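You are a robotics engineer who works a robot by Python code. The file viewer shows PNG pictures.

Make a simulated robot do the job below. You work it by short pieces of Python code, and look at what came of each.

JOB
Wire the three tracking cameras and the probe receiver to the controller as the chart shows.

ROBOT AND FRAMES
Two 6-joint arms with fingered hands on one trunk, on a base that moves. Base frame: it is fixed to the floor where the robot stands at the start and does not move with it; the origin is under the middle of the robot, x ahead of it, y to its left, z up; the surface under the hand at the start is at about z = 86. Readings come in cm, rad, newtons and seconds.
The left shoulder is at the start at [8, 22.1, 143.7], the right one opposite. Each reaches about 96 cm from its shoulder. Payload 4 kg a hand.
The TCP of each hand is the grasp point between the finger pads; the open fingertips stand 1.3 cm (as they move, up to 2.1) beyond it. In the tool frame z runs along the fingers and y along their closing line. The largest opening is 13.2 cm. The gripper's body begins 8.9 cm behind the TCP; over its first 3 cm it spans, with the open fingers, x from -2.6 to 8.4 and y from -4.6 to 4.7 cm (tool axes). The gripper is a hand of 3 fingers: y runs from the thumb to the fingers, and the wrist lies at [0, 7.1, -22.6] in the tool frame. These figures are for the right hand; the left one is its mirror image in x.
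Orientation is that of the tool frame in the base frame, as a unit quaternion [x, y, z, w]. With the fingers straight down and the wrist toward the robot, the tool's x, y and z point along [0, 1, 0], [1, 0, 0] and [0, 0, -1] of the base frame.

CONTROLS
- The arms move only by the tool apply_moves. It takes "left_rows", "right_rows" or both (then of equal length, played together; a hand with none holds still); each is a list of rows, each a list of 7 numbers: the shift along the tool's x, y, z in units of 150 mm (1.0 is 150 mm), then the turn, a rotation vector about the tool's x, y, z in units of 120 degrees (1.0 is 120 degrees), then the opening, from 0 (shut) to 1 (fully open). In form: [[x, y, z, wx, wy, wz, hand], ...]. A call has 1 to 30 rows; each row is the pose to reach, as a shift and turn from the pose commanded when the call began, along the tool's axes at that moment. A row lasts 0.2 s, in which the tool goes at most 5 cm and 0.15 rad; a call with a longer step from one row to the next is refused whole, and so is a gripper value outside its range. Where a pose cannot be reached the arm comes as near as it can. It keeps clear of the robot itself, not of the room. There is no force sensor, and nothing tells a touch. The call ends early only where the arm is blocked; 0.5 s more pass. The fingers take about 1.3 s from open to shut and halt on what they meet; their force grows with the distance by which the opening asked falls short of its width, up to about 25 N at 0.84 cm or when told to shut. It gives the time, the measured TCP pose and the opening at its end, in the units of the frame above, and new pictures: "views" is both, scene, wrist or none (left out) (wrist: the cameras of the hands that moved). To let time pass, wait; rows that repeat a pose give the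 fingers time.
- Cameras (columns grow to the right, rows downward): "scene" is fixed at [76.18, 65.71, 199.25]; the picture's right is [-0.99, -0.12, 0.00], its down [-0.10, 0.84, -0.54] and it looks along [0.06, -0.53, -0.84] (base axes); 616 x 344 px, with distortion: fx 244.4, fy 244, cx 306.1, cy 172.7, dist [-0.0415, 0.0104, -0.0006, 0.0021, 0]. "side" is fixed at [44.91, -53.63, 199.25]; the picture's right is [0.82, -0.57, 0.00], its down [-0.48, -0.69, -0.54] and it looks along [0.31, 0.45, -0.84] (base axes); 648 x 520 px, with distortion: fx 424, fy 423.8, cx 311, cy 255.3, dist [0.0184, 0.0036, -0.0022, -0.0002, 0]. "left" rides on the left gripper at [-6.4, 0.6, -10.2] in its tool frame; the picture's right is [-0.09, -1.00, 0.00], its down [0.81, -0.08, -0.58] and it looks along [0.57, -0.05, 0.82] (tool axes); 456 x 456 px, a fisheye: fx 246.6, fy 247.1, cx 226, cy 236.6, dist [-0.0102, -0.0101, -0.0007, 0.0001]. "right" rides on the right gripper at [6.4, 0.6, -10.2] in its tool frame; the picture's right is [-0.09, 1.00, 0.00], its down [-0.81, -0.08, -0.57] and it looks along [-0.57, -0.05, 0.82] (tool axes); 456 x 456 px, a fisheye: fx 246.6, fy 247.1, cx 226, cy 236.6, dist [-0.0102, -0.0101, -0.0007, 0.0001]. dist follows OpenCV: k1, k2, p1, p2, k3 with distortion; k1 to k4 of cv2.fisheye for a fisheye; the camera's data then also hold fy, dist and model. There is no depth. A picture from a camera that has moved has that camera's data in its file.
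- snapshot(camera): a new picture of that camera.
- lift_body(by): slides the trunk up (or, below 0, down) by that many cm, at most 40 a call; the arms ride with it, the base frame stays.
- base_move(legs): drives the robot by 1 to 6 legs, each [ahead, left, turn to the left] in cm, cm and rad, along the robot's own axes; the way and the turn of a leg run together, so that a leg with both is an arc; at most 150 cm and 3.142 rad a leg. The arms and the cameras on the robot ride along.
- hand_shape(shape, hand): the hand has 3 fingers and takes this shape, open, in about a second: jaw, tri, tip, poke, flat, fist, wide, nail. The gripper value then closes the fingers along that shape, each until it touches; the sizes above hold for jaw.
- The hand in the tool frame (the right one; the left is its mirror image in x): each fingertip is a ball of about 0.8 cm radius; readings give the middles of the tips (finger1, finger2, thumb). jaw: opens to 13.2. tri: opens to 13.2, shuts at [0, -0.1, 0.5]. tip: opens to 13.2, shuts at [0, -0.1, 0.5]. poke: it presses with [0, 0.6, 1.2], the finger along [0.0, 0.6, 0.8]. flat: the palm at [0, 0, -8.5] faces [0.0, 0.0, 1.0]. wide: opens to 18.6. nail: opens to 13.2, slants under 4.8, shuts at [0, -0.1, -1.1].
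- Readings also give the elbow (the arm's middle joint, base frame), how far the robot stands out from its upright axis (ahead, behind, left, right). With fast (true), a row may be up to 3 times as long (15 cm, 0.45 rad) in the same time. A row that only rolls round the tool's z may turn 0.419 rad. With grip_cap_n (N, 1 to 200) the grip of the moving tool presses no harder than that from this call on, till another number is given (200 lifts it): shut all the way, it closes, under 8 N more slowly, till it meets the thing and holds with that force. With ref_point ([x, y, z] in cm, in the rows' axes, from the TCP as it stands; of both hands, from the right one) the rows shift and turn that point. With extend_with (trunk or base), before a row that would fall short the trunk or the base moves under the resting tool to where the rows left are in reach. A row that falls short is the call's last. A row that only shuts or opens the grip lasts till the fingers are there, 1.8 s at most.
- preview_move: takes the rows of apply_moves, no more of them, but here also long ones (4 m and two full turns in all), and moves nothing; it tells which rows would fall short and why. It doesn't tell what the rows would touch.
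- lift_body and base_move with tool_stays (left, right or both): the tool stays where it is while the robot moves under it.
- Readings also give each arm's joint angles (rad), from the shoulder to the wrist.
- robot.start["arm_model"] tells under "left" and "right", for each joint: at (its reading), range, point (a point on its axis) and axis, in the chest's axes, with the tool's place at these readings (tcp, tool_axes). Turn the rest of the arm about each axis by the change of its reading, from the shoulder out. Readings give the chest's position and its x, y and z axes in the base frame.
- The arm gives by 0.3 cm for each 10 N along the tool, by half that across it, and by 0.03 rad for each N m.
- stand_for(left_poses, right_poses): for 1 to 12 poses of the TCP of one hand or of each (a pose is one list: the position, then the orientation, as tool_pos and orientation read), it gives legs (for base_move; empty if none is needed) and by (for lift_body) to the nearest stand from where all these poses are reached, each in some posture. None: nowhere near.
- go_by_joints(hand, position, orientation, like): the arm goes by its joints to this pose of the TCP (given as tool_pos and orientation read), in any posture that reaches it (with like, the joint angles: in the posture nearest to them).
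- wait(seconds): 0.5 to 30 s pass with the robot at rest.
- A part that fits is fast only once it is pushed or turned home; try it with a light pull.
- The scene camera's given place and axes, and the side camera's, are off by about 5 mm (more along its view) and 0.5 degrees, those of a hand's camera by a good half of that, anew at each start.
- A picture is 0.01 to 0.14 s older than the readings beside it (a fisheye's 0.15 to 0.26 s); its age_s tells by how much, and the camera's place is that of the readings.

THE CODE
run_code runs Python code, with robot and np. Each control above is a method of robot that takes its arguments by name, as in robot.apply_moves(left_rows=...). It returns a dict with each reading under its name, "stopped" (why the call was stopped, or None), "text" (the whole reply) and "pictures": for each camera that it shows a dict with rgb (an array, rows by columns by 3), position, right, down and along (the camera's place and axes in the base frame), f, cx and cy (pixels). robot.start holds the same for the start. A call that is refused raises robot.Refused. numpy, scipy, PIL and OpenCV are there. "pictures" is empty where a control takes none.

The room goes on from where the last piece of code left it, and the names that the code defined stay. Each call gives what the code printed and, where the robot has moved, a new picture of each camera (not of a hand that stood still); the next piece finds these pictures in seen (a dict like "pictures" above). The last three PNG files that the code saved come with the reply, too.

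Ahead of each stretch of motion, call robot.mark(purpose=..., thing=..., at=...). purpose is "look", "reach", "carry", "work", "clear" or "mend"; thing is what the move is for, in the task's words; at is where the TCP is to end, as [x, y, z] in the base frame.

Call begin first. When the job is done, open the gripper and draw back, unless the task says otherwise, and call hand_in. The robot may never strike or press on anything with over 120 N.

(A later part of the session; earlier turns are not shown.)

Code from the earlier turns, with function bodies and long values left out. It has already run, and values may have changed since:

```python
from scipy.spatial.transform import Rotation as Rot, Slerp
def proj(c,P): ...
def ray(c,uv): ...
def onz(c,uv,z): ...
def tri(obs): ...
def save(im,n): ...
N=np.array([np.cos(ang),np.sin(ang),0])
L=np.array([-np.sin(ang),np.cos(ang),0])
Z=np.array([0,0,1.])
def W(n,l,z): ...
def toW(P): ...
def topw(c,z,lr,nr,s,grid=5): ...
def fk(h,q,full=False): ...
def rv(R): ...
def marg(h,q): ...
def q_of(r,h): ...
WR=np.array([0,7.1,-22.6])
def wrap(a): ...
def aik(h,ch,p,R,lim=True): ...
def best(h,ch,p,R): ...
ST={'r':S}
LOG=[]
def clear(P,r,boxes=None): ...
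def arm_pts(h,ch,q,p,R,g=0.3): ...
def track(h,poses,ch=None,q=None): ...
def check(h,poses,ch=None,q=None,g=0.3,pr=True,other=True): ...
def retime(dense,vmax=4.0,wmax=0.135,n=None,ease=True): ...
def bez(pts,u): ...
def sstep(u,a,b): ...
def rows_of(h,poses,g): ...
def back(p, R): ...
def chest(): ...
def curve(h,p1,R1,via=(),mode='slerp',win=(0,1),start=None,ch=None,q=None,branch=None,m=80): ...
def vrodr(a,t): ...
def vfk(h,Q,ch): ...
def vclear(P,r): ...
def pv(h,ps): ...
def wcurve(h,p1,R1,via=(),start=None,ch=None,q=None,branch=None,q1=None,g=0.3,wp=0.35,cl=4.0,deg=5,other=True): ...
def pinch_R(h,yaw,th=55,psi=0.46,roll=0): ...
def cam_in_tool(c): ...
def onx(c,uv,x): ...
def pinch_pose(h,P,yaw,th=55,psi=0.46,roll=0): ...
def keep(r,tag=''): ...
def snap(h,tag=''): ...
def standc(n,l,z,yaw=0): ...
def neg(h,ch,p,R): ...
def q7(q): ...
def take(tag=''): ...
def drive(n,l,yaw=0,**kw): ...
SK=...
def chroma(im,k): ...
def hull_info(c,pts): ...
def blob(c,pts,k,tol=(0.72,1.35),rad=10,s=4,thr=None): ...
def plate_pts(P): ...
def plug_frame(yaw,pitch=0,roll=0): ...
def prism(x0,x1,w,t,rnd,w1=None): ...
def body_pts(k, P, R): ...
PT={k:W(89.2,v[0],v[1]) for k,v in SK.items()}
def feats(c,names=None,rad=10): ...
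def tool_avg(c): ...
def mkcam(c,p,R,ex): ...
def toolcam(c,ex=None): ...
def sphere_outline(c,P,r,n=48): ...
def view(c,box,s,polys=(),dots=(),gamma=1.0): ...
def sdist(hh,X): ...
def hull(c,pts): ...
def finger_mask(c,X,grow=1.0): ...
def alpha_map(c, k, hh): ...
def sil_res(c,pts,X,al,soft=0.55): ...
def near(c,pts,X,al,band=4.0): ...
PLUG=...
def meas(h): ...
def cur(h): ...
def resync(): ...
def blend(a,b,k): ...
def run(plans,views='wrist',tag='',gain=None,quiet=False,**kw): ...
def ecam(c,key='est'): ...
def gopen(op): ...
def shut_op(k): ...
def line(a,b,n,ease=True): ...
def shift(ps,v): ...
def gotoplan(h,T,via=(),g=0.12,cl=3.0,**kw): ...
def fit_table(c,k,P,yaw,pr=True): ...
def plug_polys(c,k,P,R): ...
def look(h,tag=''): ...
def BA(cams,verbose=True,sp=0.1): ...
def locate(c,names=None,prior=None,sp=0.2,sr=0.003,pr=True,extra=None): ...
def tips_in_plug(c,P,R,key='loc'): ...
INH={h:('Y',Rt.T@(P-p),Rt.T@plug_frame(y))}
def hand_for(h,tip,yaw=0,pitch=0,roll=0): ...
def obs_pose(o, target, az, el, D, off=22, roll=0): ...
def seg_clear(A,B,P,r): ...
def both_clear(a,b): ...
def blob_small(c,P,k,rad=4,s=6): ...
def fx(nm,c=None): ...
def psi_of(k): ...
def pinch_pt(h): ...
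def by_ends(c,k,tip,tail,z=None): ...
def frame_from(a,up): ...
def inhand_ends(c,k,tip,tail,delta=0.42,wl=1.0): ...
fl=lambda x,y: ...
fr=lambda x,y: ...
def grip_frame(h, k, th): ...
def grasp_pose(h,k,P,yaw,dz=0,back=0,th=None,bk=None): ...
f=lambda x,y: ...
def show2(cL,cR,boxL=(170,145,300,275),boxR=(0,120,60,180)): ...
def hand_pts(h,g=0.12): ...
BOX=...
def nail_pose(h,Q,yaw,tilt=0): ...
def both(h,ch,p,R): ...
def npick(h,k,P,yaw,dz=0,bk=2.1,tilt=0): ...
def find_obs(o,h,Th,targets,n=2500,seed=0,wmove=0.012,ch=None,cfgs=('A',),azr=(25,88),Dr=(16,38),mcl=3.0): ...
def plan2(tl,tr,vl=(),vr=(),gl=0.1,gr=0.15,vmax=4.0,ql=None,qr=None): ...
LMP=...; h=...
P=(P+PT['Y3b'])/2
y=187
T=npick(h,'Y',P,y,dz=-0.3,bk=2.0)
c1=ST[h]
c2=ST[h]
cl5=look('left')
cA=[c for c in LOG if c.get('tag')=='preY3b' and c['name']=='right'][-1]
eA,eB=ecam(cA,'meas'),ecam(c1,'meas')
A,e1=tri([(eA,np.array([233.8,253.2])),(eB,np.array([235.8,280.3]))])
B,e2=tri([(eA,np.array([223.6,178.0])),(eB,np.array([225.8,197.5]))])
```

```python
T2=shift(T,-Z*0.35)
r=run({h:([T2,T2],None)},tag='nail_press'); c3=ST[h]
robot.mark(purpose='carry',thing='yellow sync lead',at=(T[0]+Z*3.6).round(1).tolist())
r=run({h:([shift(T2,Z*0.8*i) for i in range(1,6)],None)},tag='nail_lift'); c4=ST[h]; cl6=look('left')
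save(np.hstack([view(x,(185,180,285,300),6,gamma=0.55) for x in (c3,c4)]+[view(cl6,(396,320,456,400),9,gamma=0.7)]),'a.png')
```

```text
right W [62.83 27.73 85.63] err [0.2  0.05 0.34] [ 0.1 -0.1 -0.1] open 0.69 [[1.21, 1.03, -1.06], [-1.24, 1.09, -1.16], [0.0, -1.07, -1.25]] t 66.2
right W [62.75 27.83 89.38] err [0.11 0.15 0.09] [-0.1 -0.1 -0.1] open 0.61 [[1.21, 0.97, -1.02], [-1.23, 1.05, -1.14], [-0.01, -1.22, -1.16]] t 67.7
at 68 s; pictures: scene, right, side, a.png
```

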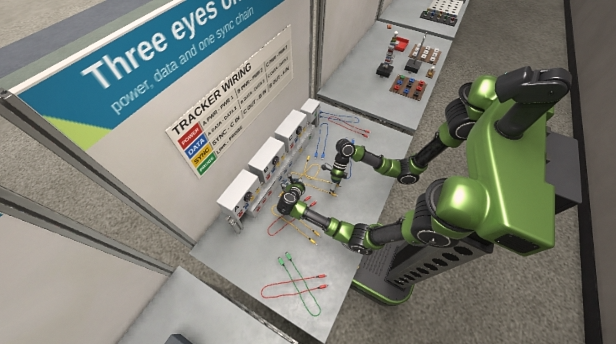

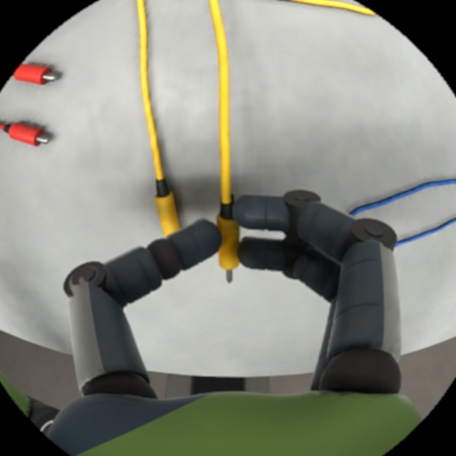

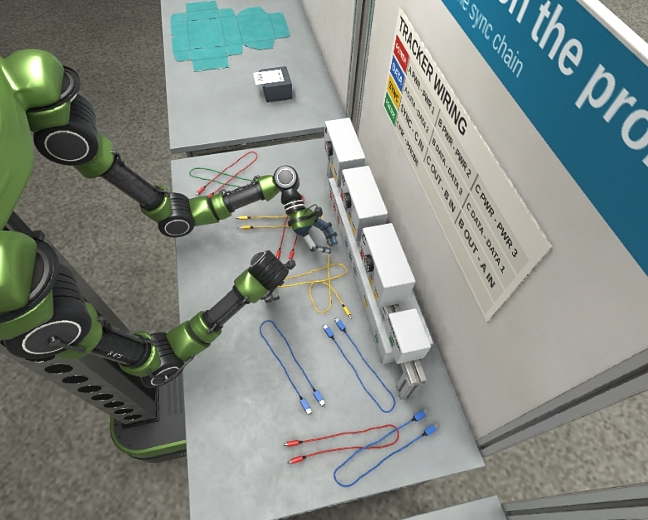

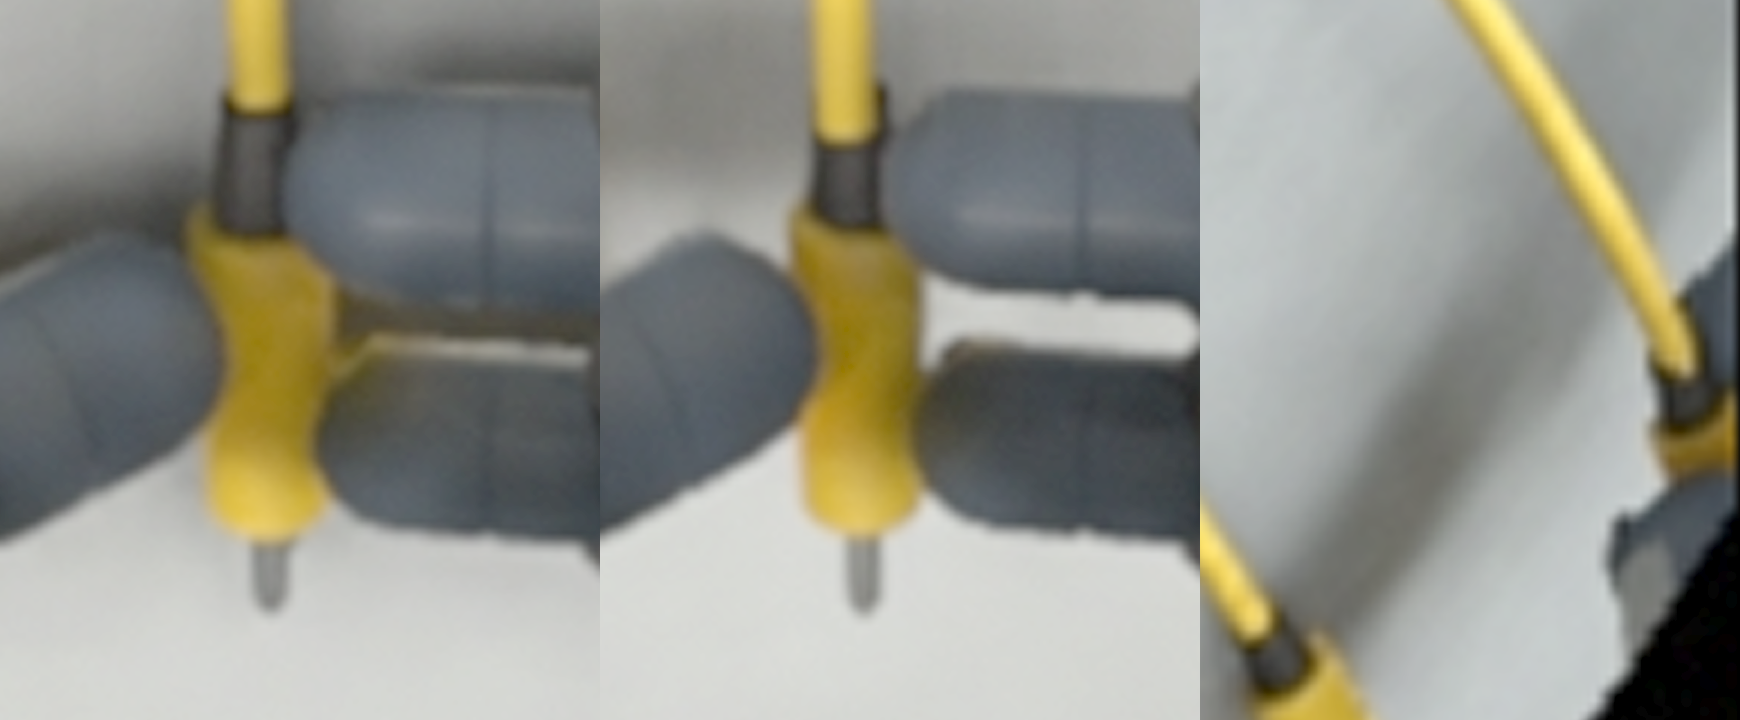

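```python
def onzt(t,uv,z):
    v=ray(t,uv); return t['position']+v*(z-t['position'][2])/v[2]
def inhand_nail(c,k,tip,rear,zt=-0.95,zr=None):
    t=toolcam(c); A=onzt(t,tip,zt); B=onzt(t,rear,zt if zr is None else zr); R=frame_from(A-B,np.array([0,0,-1.])); d=PLUG[k]
    print('tip in tool',A.round(2),'rear',B.round(2),'len',np.linalg.norm(A-B).round(2)); return k,A-R[:,0]*(d['pin']+d['Lb']/2),R
f=lambda x,y:np.array([185+(x-600)/6,180+y/6])
INH[h]=inhand_nail(c4,'Y',f(864,613),f(850,215))
Tpre=hand_for(h,PT['SYNC']-N*1.2+Z*0.0,pitch=13); print(toW(Tpre[0]),aik(h,chest(),*Tpre))
d=wcurve(h,*Tpre,via=[cur(h)[0]+W(0,0,10),Tpre[0]+W(-14,0,8)],q1=neg(h,chest(),*Tpre),g=0.05,cl=3); ps=retime(d,vmax=3); check(h,ps,g=0.05); pv(h,ps)
print([(toW(p).round(0).tolist(),round(np.degrees(np.arctan2(-R[:,0]@L,-R[:,0]@N)))) for p,R in ps[::3]])
Tend=hand_for(h,PT['SYNC']+N*1.2,pitch=13); check(h,[Tend],g=0.05)
```

```text
tip in tool [-3.18 -0.27 -0.95] rear [ 0.94 -0.01 -0.95] len 4.12
[85.13373116 17.35747131 88.21927302] [array([-0.33006712,  0.53113236,  1.28023118,  2.38408496,  1.75397749,
        1.74998771]), array([-0.33006712,  0.53113236,  1.28023118, -0.75754093, -1.75388541,
       -1.3916491 ])]
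right {'n': 30, 'marg': np.float64(0.17), 'at': 7, 'jstep': np.float64(0.16), 'clear': (2.0, 8, 0), 'cat': 29, 'other': np.float64(9.5), 'qend': [-0.33, 0.53, 1.28, -0.76, -1.75, -1.39]}
preview: every row is in reach
[([63.0, 28.0, 90.0], -172), ([63.0, 28.0, 91.0], -160), ([64.0, 27.0, 93.0], -143), ([66.0, 26.0, 94.0], -123), ([68.0, 24.0, 95.0], -106), ([70.0, 22.0, 95.0], -90), ([73.0, 20.0, 94.0], -71), ([77.0, 19.0, 92.0], -46), ([81.0, 18.0, 91.0], -21), ([84.0, 18.0, 89.0], -2)]
right {'n': 1, 'marg': np.float64(-1.91), 'at': 0, 'jstep': np.float64(2.85), 'clear': (0.0, 0, 6), 'cat': 0, 'other': np.float64(10.7), 'qend': [-0.32, 0.6, 1.16, -0.75, -1.71, 4.92]}
at 68 s; pictures: scene, side
```

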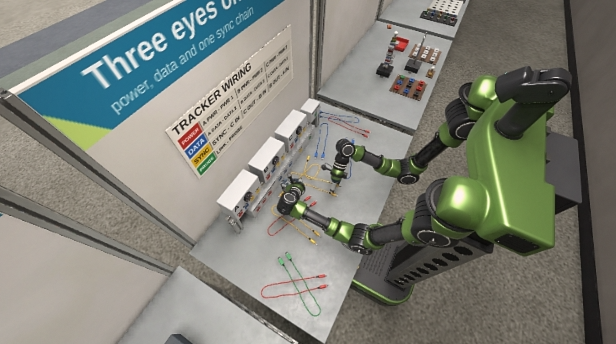

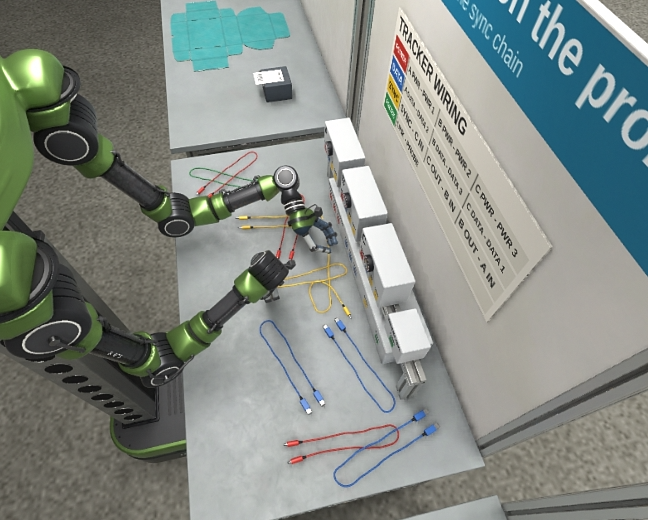

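```python
robot.mark(purpose='carry',thing='yellow sync lead to SYNC',at=Tpre[0].round(1).tolist())
r=run({h:(ps,None)},tag='preSYNC5'); c5=ST[h]; locate(c5,list(SK)); cl7=look('left'); locate(cl7,list(SK))
u=proj(ecam(cl7,'loc'),PT['SYNC']); print(u)
def crop(c,uv,half,s,gamma=0.7,**kw):
    x,y=np.round(uv).astype(int); print('crop origin',x-half,y-half,'scale',s); return view(c,(x-half,y-half,x+half,y+half),s,gamma=gamma,**kw)
save(np.hstack([crop(c5,(230,262),65,6),crop(cl7,u+[5,10],30,13)]),'a.png')
```

```text
right W [85.24 17.5  88.25] err [0.11 0.14 0.03] [-0.2  0.  -0.2] open 0.62 [[1.18, 0.96, -1.14], [-1.23, 1.05, -1.14], [-0.01, -1.22, -1.16]] t 74.2
locate: shift [ 0.01 -0.04  0.08] sd [0.05 0.02 0.03] rot [-0.1  0.  -0. ] {'D2': 0.1, 'SYNC': 0.1}
locate: shift [ 0.04  0.14 -0.05] sd [0.02 0.02 0.03] rot [-0.27  0.01  0.23] {'P3': 0.1, 'D1': 0.0, 'D2': 0.2, 'D3': 0.1, 'SYNC': 0.2}
[367.56912462  90.20907461]
crop origin 165 197 scale 6
crop origin 343 70 scale 13
at 74 s; pictures: scene, right, side, a.png
```

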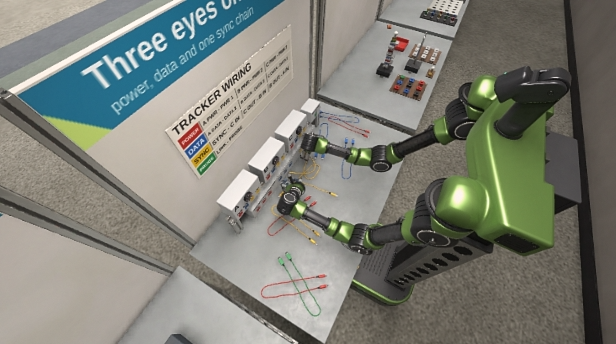

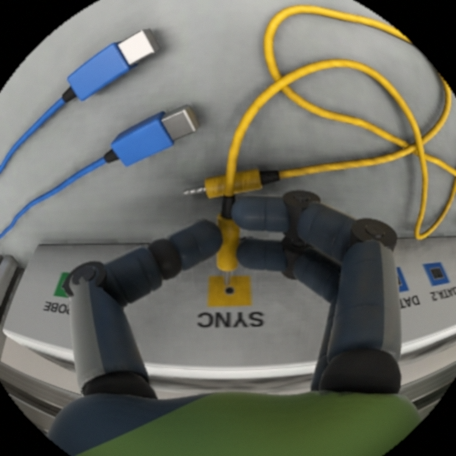

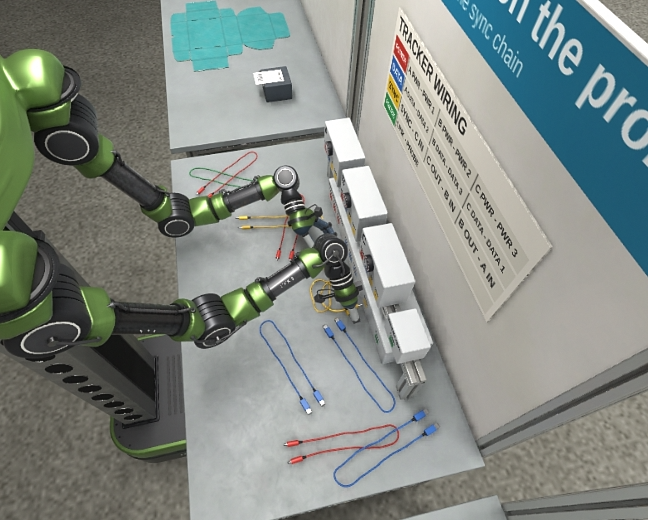

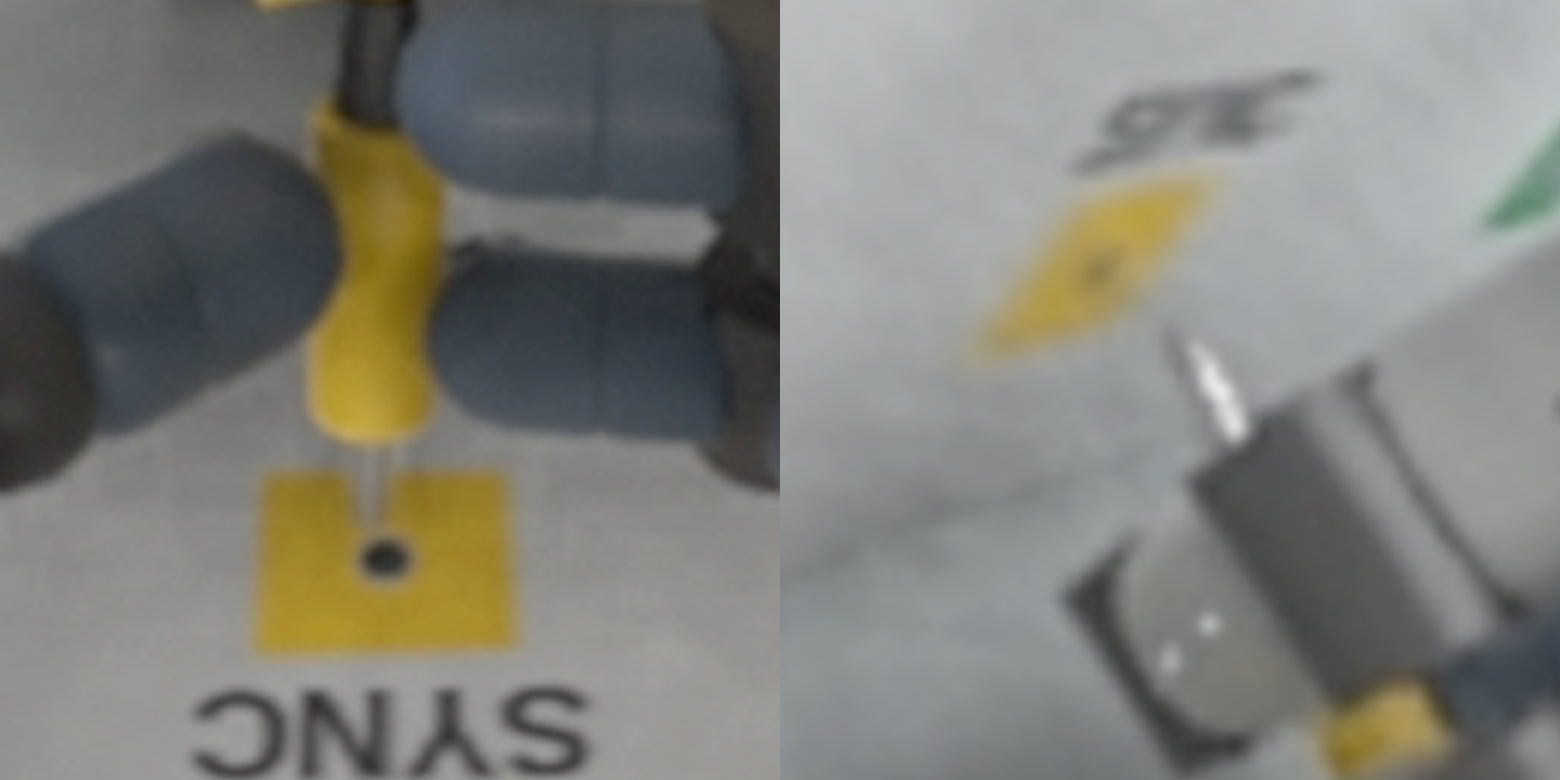

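```python
def stereo(cA,tA,hA,cB,tB,hB,S0):
    eA,eB=ecam(cA,'loc'),ecam(cB,'loc'); oA=proj(eA,S0)-hA; oB=proj(eB,S0)-hB
    Pt,e=tri([(eA,tA+oA),(eB,tB+oB)]); p,R=cA['loc']; print('tip-hole',toW(Pt-S0).round(2),e,'hole offs',oA.round(1),oB.round(1),'tip in tool',(R.T@(Pt-p)).round(2)); return toW(Pt-S0)
fa=lambda x,y:np.array([165+x/6,197+y/6]); fb=lambda x,y:np.array([343+(x-780)/13,70+y/13])
dd=stereo(c5,fa(370,528),fa(385,558),cl7,fb(1172,325),fb(1098,268),PT['SYNC'])
IH=inhand_nail(c5,'Y',fa(370,528),fa(372,112)); p,R=c5['loc']; print(toW(p+R@(IH[1]+IH[2][:,0]*2.6)-PT['SYNC']).round(2))
```

```text
tip-hole [-0.74 -0.12  0.08] [array([ 0. , -0.2]), array([ 0. , -0.1])] hole offs [-0.1  0.9] [ 0.1 -0.4] tip in tool [-3.55 -0.44 -0.85]
tip in tool [-3.39 -0.42 -0.95] rear [ 0.94  0.01 -0.95] len 4.35
[-0.92 -0.11  0.15]
at 74 s; pictures: none, as the robot has not moved
```

```python
T0=cur(h); ps=[shift(T0,W(x,0.15,-0.1)) for x in (0.25,0.55,0.8,1.0,1.15)]
robot.mark(purpose='work',thing='yellow sync plug into SYNC',at=(T0[0]+N*2).round(1).tolist())
r=run({h:(ps,None)},tag='enter'); c6=ST[h]; print(toW(locate(c6,[k for k in SK if k!='SYNC'])[0]-c5['loc'][0]).round(2)); cl8=look('left')
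save(np.hstack([crop(c6,(230,262),65,6),crop(cl8,u+[5,10],30,13)]),'a.png')
```

```text
right W [86.3  17.65 88.06] err [-0.04  0.07 -0.08] [-0.1 -0.   0.3] open 0.55 [[1.18, 0.96, -1.14], [-1.23, 1.05, -1.14], [0.0, -1.25, -1.32]] t 75.5
no landmarks
[ 1.14  0.19 -0.18]
crop origin 165 197 scale 6
crop origin 343 70 scale 13
at 76 s; pictures: scene, right, side, a.png
```

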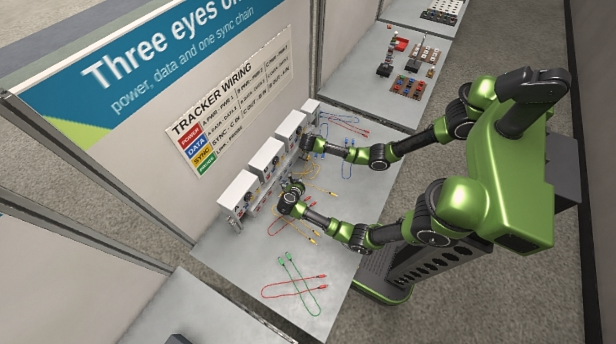

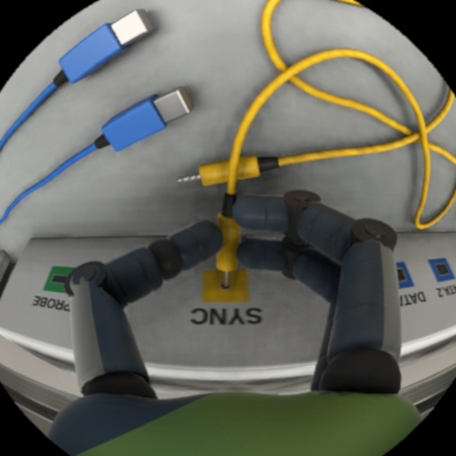

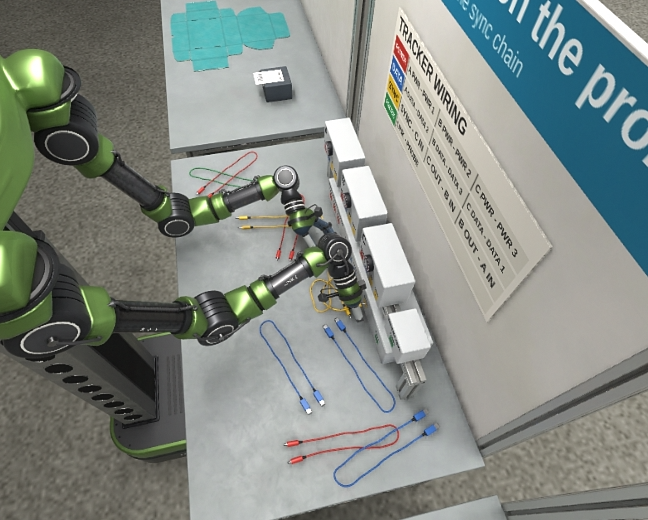

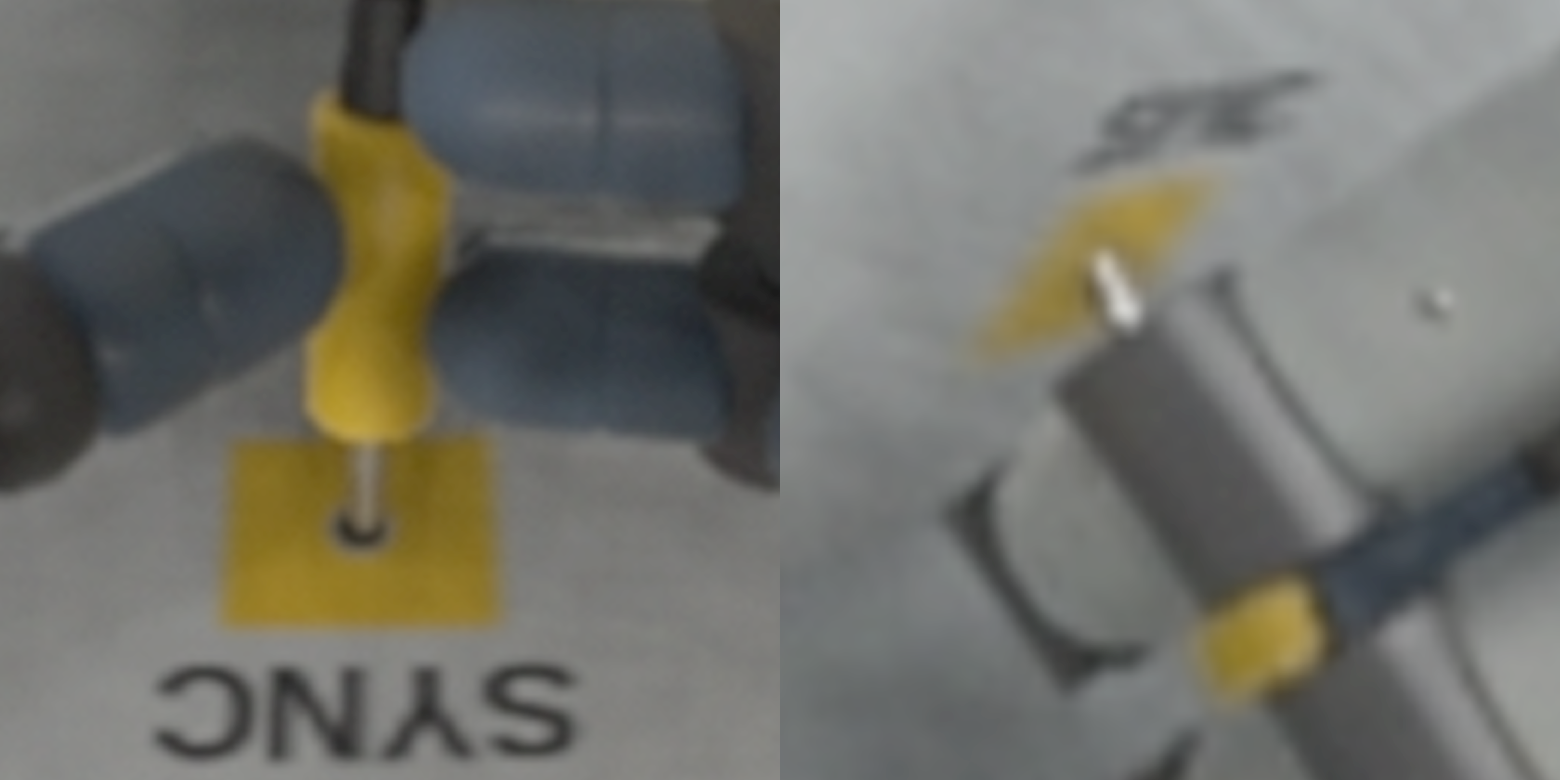

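```python
T1=cur(h); ps=[T1,shift(T1,W(0.1,0,0.15)),shift(T1,W(0.3,0,0.3)),shift(T1,W(0.45,0,0.4))]
r=run({h:(ps,None)},tag='enter2',grip_cap_n=10); c7=ST[h]; cl9=look('left')
save(np.hstack([crop(c7,(230,262),65,6),crop(cl9,u+[5,10],30,13)]),'a.png')
```

```text
right W [86.29 17.53 88.2 ] err [-0.5  -0.04 -0.34] [-0.2  0.4  0.3] open 0.36 [[1.2, 0.96, -1.05], [-1.22, 0.94, -1.02], [-0.01, -1.03, -1.33]] t 76.8
crop origin 165 197 scale 6
crop origin 343 70 scale 13
at 77 s; pictures: scene, side, a.png
```

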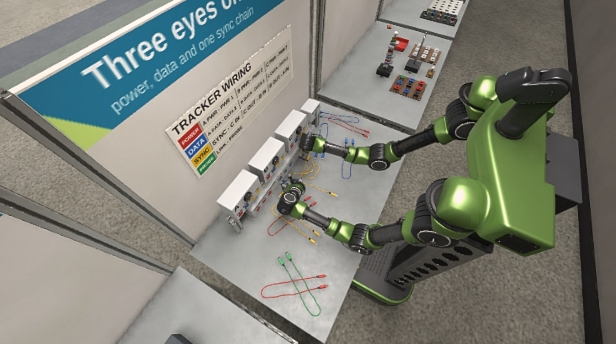

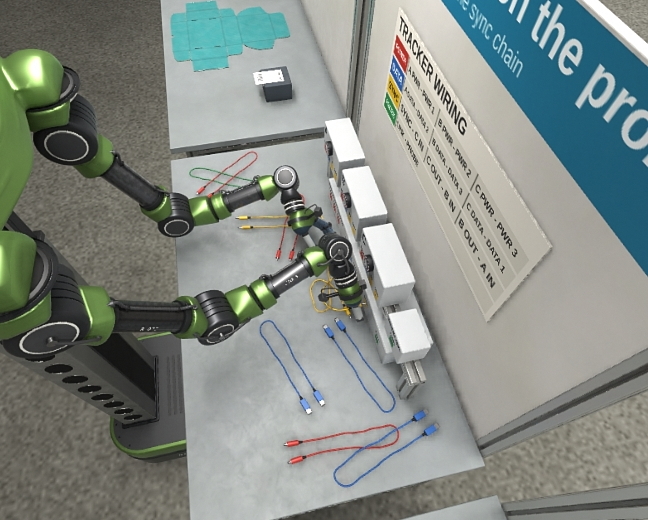

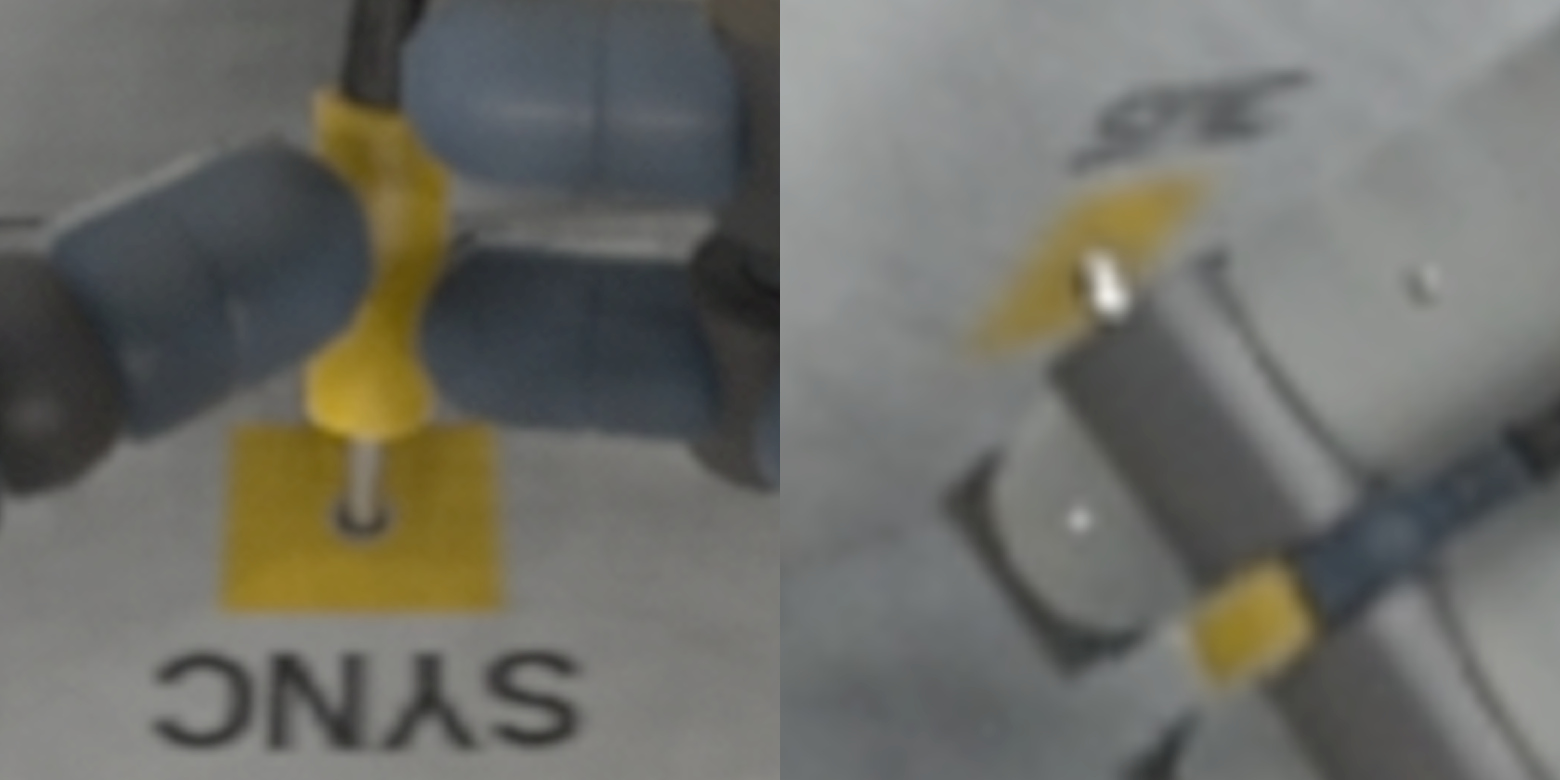

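```python
take('enter2'); p,R=meas('right'); hp,hr=hand_pts('right',0.04); Q=toW(hp@R.T+p); print(np.c_[Q,hr][18:].round(1)); print(clear(hp[2:6]@R.T+p,hr[2:6],BOX[:-1]),clear(hp[8:]@R.T+p,hr[8:],BOX[:-1]))
_,_,A,Pp=fk('right',q_of(ST['r'],'right'),True); print(toW(chest()[1]@A[4]).round(2),toW(chest()[1]@A[5]).round(2))
save(np.hstack([view(ST['side'],(290,215,400,335),7,gamma=0.7),view(ST['scene'],(270,115,340,185),12,gamma=0.7)]),'a.png'); save(view(c7,(0,180,456,456),3,gamma=0.6),'b.png')
```

```text
[[ 84.2  15.2  99.    2.8]
 [ 83.9  20.   98.9   2.8]
 [ 77.8  17.8  97.4   2.1]
 [ 80.5  18.   98.5   2.1]
 [ 83.3  18.1 102.4   3.5]
 [ 82.4  20.5 105.2   3.6]
 [ 81.1  24.8 110.1   5.8]]
(3.9, 0, 0) (1.5, 4, 16)
[ 0.1  -0.74  0.67] [ 0.21 -0.64 -0.74]
at 77 s; pictures: a.png, b.png
```

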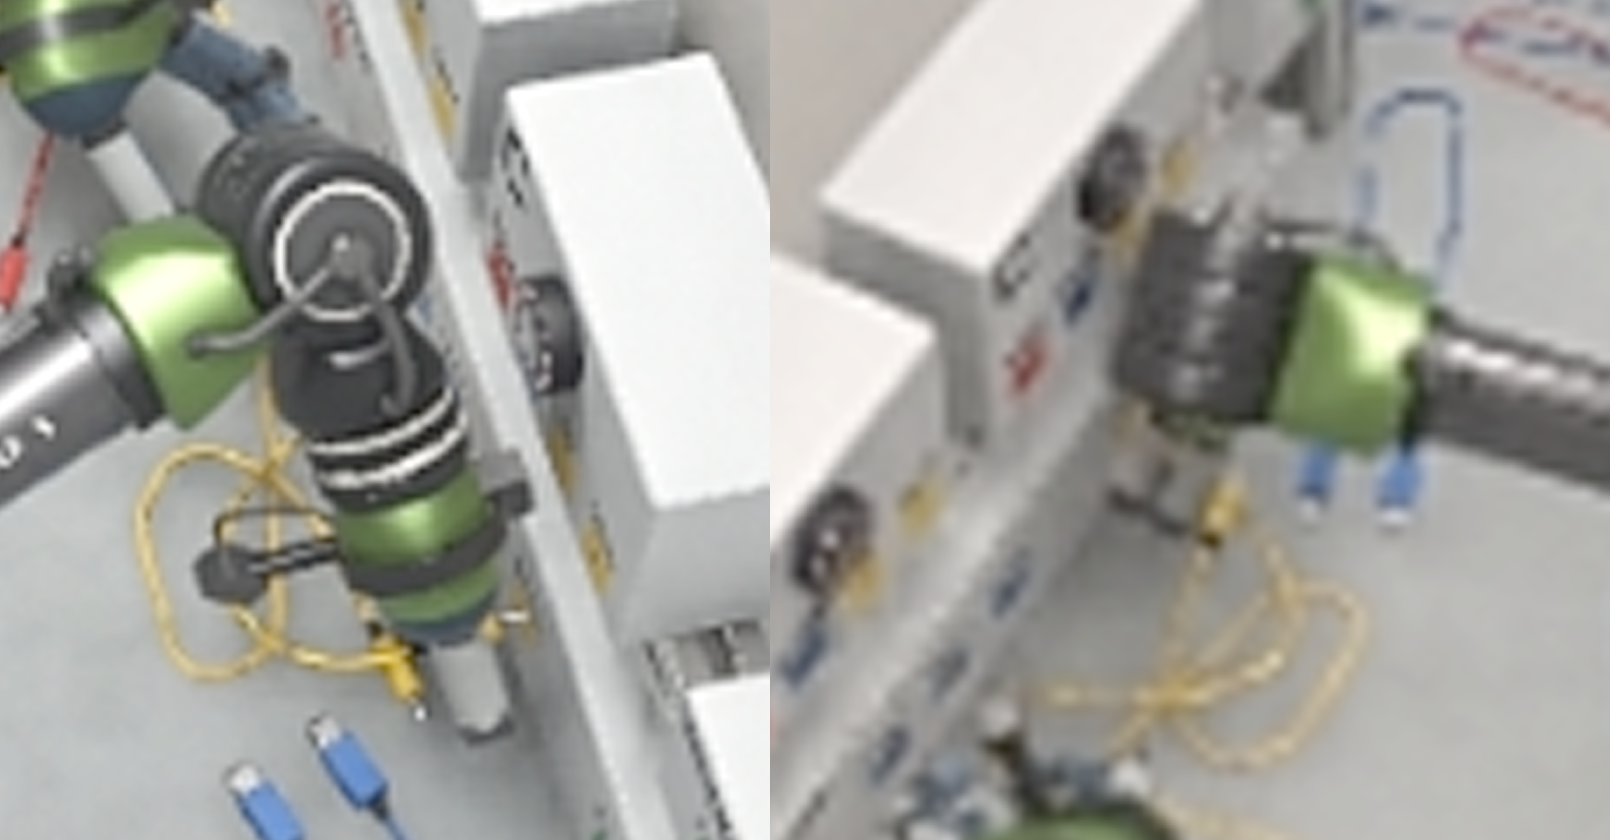

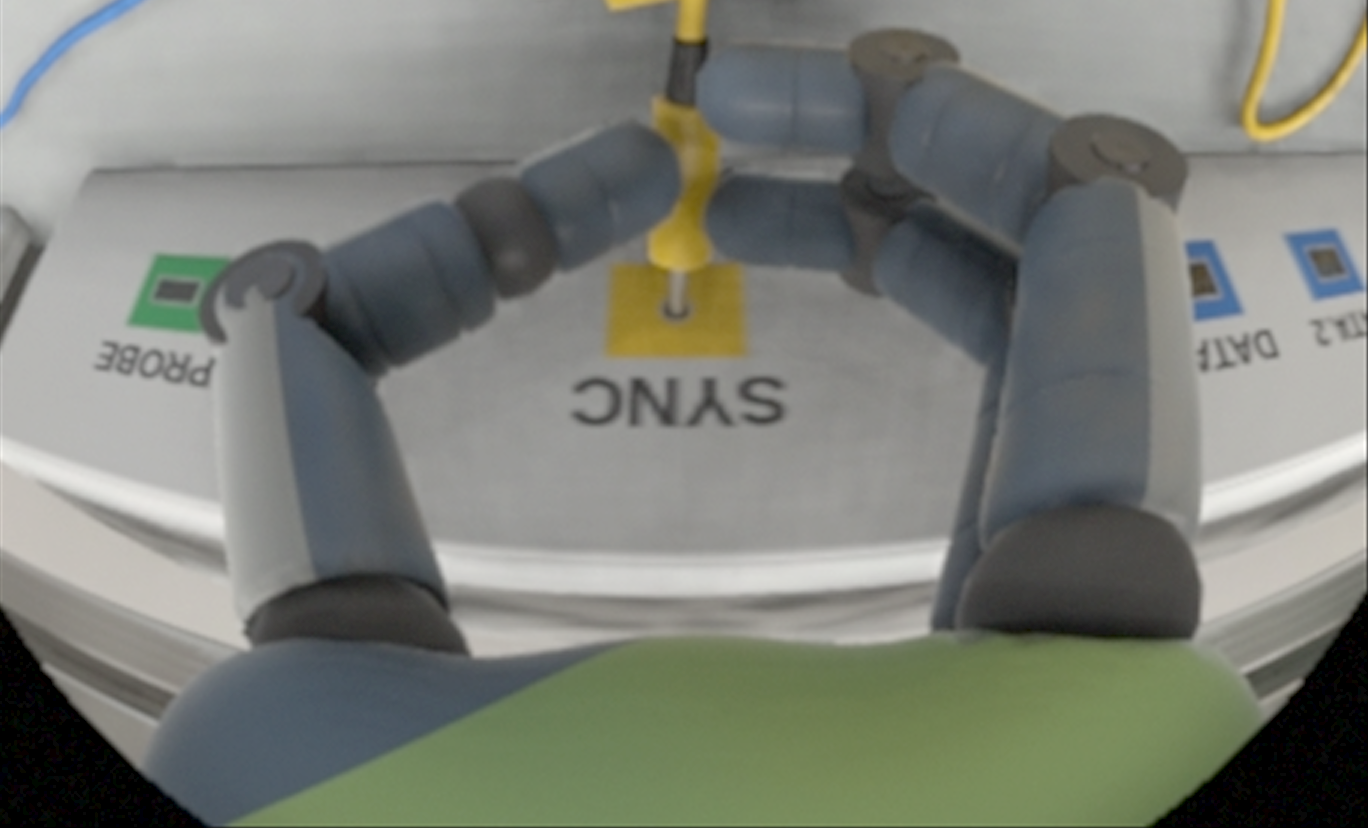

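```python
def arm_pts(h,ch,q,p,R,g=0.12):
    hp,hr=hand_pts(h,g); hr=hr.copy(); hr[-1]=4.1; _,_,A,Pp=fk(h,q,True); Pp=Pp@ch[1].T+ch[0]; a6=ch[1]@A[4]; w=p+R@WR
    ex=[Pp[2]+(Pp[4]-Pp[2])*t for t in (0,.25,.5,.75)]+[Pp[1]+(Pp[2]-Pp[1])*t for t in (.4,.7)]+[w+a6*3,w-a6*3]
    return np.vstack([hp@R.T+p,ex]),np.r_[hr,[7,5,4,4,4.5,4.5,4.2,4.2]]
def pclear(h,T,skip=(0,1,6,7,12),ch=None):
    ch=ch or chest(); q=neg(h,ch,*T); P,r=arm_pts(h,ch,q,*T,0.03); m=np.ones(len(r),bool); m[list(skip)]=False; c=clear(P[m],r[m],BOX[:-1]); return c[0],c[1],int(np.nonzero(m)[0][c[2]]),round(marg(h,q),2)
def about(T,O,v): 
    R=Rot.from_rotvec(np.radians(v)).as_matrix(); return O+R@(T[0]-O),R@T[1]
Tm=(meas(h)[0]+N*0.05,cur(h)[1]); O=PT['SYNC']+N*0.1
for dp in (5,7,9):
  for rl in (0,-8,-14,-20):
    T=about(about(Tm,O,L*dp),O,N*rl); print(dp,rl,toW(T[0]+T[1]@WR).round(1),pclear(h,T),pclear(h,shift(T,N*0.95)))
```

```text
5 0 [ 82.8  24.7 110.8] (0.3, 4, 23, np.float64(0.23)) (-0.6, 4, 23, np.float64(0.25))
5 -8 [ 82.8  27.5 109.5] (0.6, 4, 23, np.float64(0.22)) (-0.2, 4, 23, np.float64(0.24))
5 -14 [ 82.8  29.5 108.4] (1.4, 1, 22, np.float64(0.22)) (0.4, 1, 22, np.float64(0.24))
5 -20 [ 82.8  31.4 107. ] (1.4, 1, 22, np.float64(0.21)) (0.4, 1, 22, np.float64(0.23))
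7 0 [ 83.5  24.7 111. ] (-0.3, 4, 23, np.float64(0.22)) (-1.2, 4, 23, np.float64(0.24))
7 -8 [ 83.5  27.6 109.8] (0.1, 4, 23, np.float64(0.21)) (-0.7, 4, 23, np.float64(0.23))
7 -14 [ 83.5  29.6 108.6] (0.9, 1, 22, np.float64(0.21)) (-0.0, 1, 31, np.float64(0.23))
7 -20 [ 83.5  31.5 107.2] (0.9, 1, 31, np.float64(0.2)) (-0.2, 1, 31, np.float64(0.22))
9 0 [ 84.3  24.7 111.2] (-0.8, 4, 23, np.float64(0.2)) (-1.8, 4, 23, np.float64(0.23))
9 -8 [ 84.3  27.6 109.9] (-0.4, 4, 23, np.float64(0.2)) (-1.2, 4, 23, np.float64(0.22))
9 -14 [ 84.3  29.6 108.8] (0.2, 1, 31, np.float64(0.19)) (-0.8, 1, 31, np.float64(0.22))
9 -20 [ 84.3  31.5 107.4] (0.1, 1, 31, np.float64(0.19)) (-1.0, 1, 31, np.float64(0.22))
at 77 s; pictures: none, as the robot has not moved
```

```python
ps=[about(about(Tm,O,L*7*t),O,N*-14*t) for t in (0,0.2,0.45,0.7,0.9,1)]; T2=ps[-1]; ps+=[shift(T2,N*0.2),shift(T2,N*0.35)]
r=run({h:(ps,None)},tag='enter3'); c8=ST[h]; cl10=look('left')
save(np.hstack([crop(c8,(230,262),65,6),crop(cl10,u+[5,10],30,13)]),'a.png')
```

```text
right W [86.22 17.27 88.37] err [-0.44  0.02 -0.17] [0.1 0.1 0.1] open 0.26 [[1.2, 0.96, -1.05], [-1.15, 0.87, -1.1], [-0.01, -1.03, -1.33]] t 78.7
crop origin 165 197 scale 6
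crop origin 343 70 scale 13
at 79 s; pictures: scene, right, side, a.png
```

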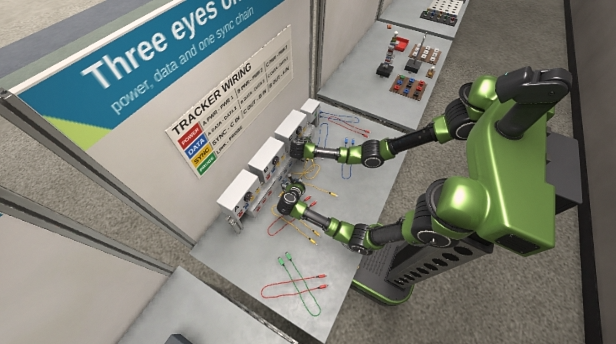

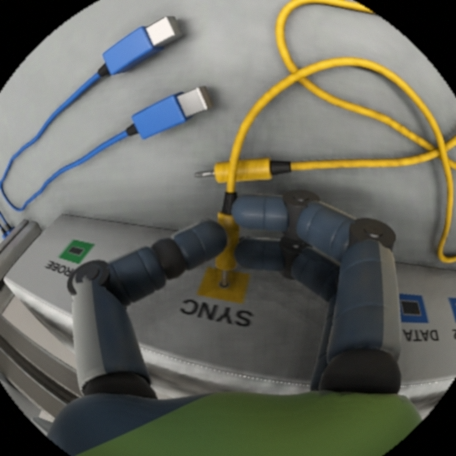

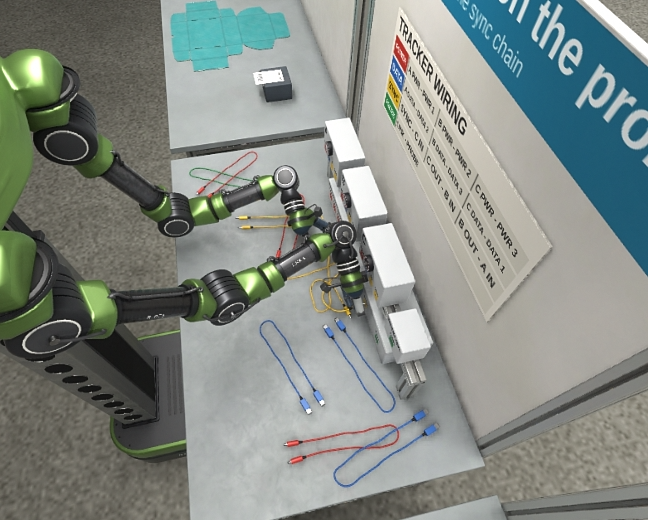

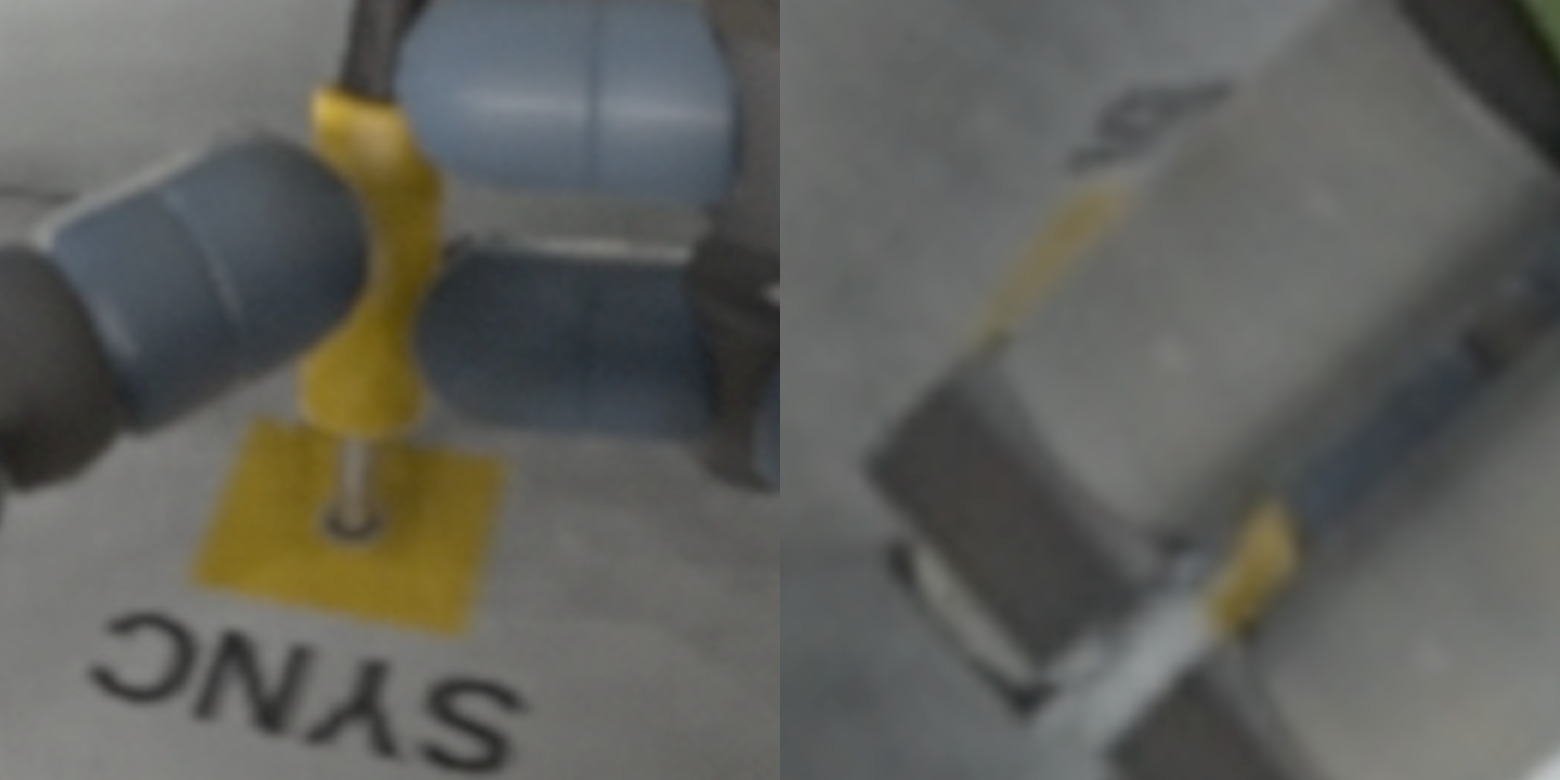

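```python
def dir2(cA,a1,a2,cB,b1,b2):
    nA=np.cross(ray(cA,a1),ray(cA,a2)); nB=np.cross(ray(cB,b1),ray(cB,b2)); d=np.cross(nA,nB); d/=np.linalg.norm(d); d=toW(d*np.sign(d@N)); return np.degrees(np.arctan2(d[1],d[0])).round(1),np.degrees(np.arcsin(d[2])).round(1)
eA,eB=ecam(c5,'loc'),ecam(cl7,'loc')
print(dir2(eA,fa(370,528),fa(378,130),eB,fb(1172,325),fb(1385,728)),dir2(eA,fa(370,528),fa(378,130),eB,fb(1172,325),fb(1238,440)))
for c in (c6,c7,c8):
    e=ecam(c,'meas'); print(toW(c['meas'][0]).round(2),proj(e,PT['SYNC']).round(1))
ims=[crop(x,(226,280),22,18,gamma=0.6) for x in (c5,c8)]
save(np.hstack(ims),'a.png')
cD=[c for c in LOG if c.get('tag')=='at2'][-1]; cE=[c for c in LOG if c.get('tag')=='lifted' and c['name']=='left'][0]; cF=[c for c in LOG if c.get('tag')=='closed4' and c['name']=='left'][0]
save(np.hstack([crop(cD,(210,78),25,12,gamma=0.6),crop(cF,(180,131),25,12,gamma=0.6),crop(cl7,(178,160),25,12,gamma=0.6)]),'b.png')
```

```text
(np.float64(-2.8), np.float64(16.9)) (np.float64(-2.7), np.float64(16.3))
[86.3  17.65 88.06] [223.3 285.1]
[86.29 17.53 88.2 ] [225.4 283.2]
[86.22 17.27 88.37] [223.9 284. ]
crop origin 204 258 scale 18
crop origin 204 258 scale 18
crop origin 185 53 scale 12
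crop origin 155 106 scale 12
crop origin 153 135 scale 12
at 79 s; pictures: a.png, b.png
```

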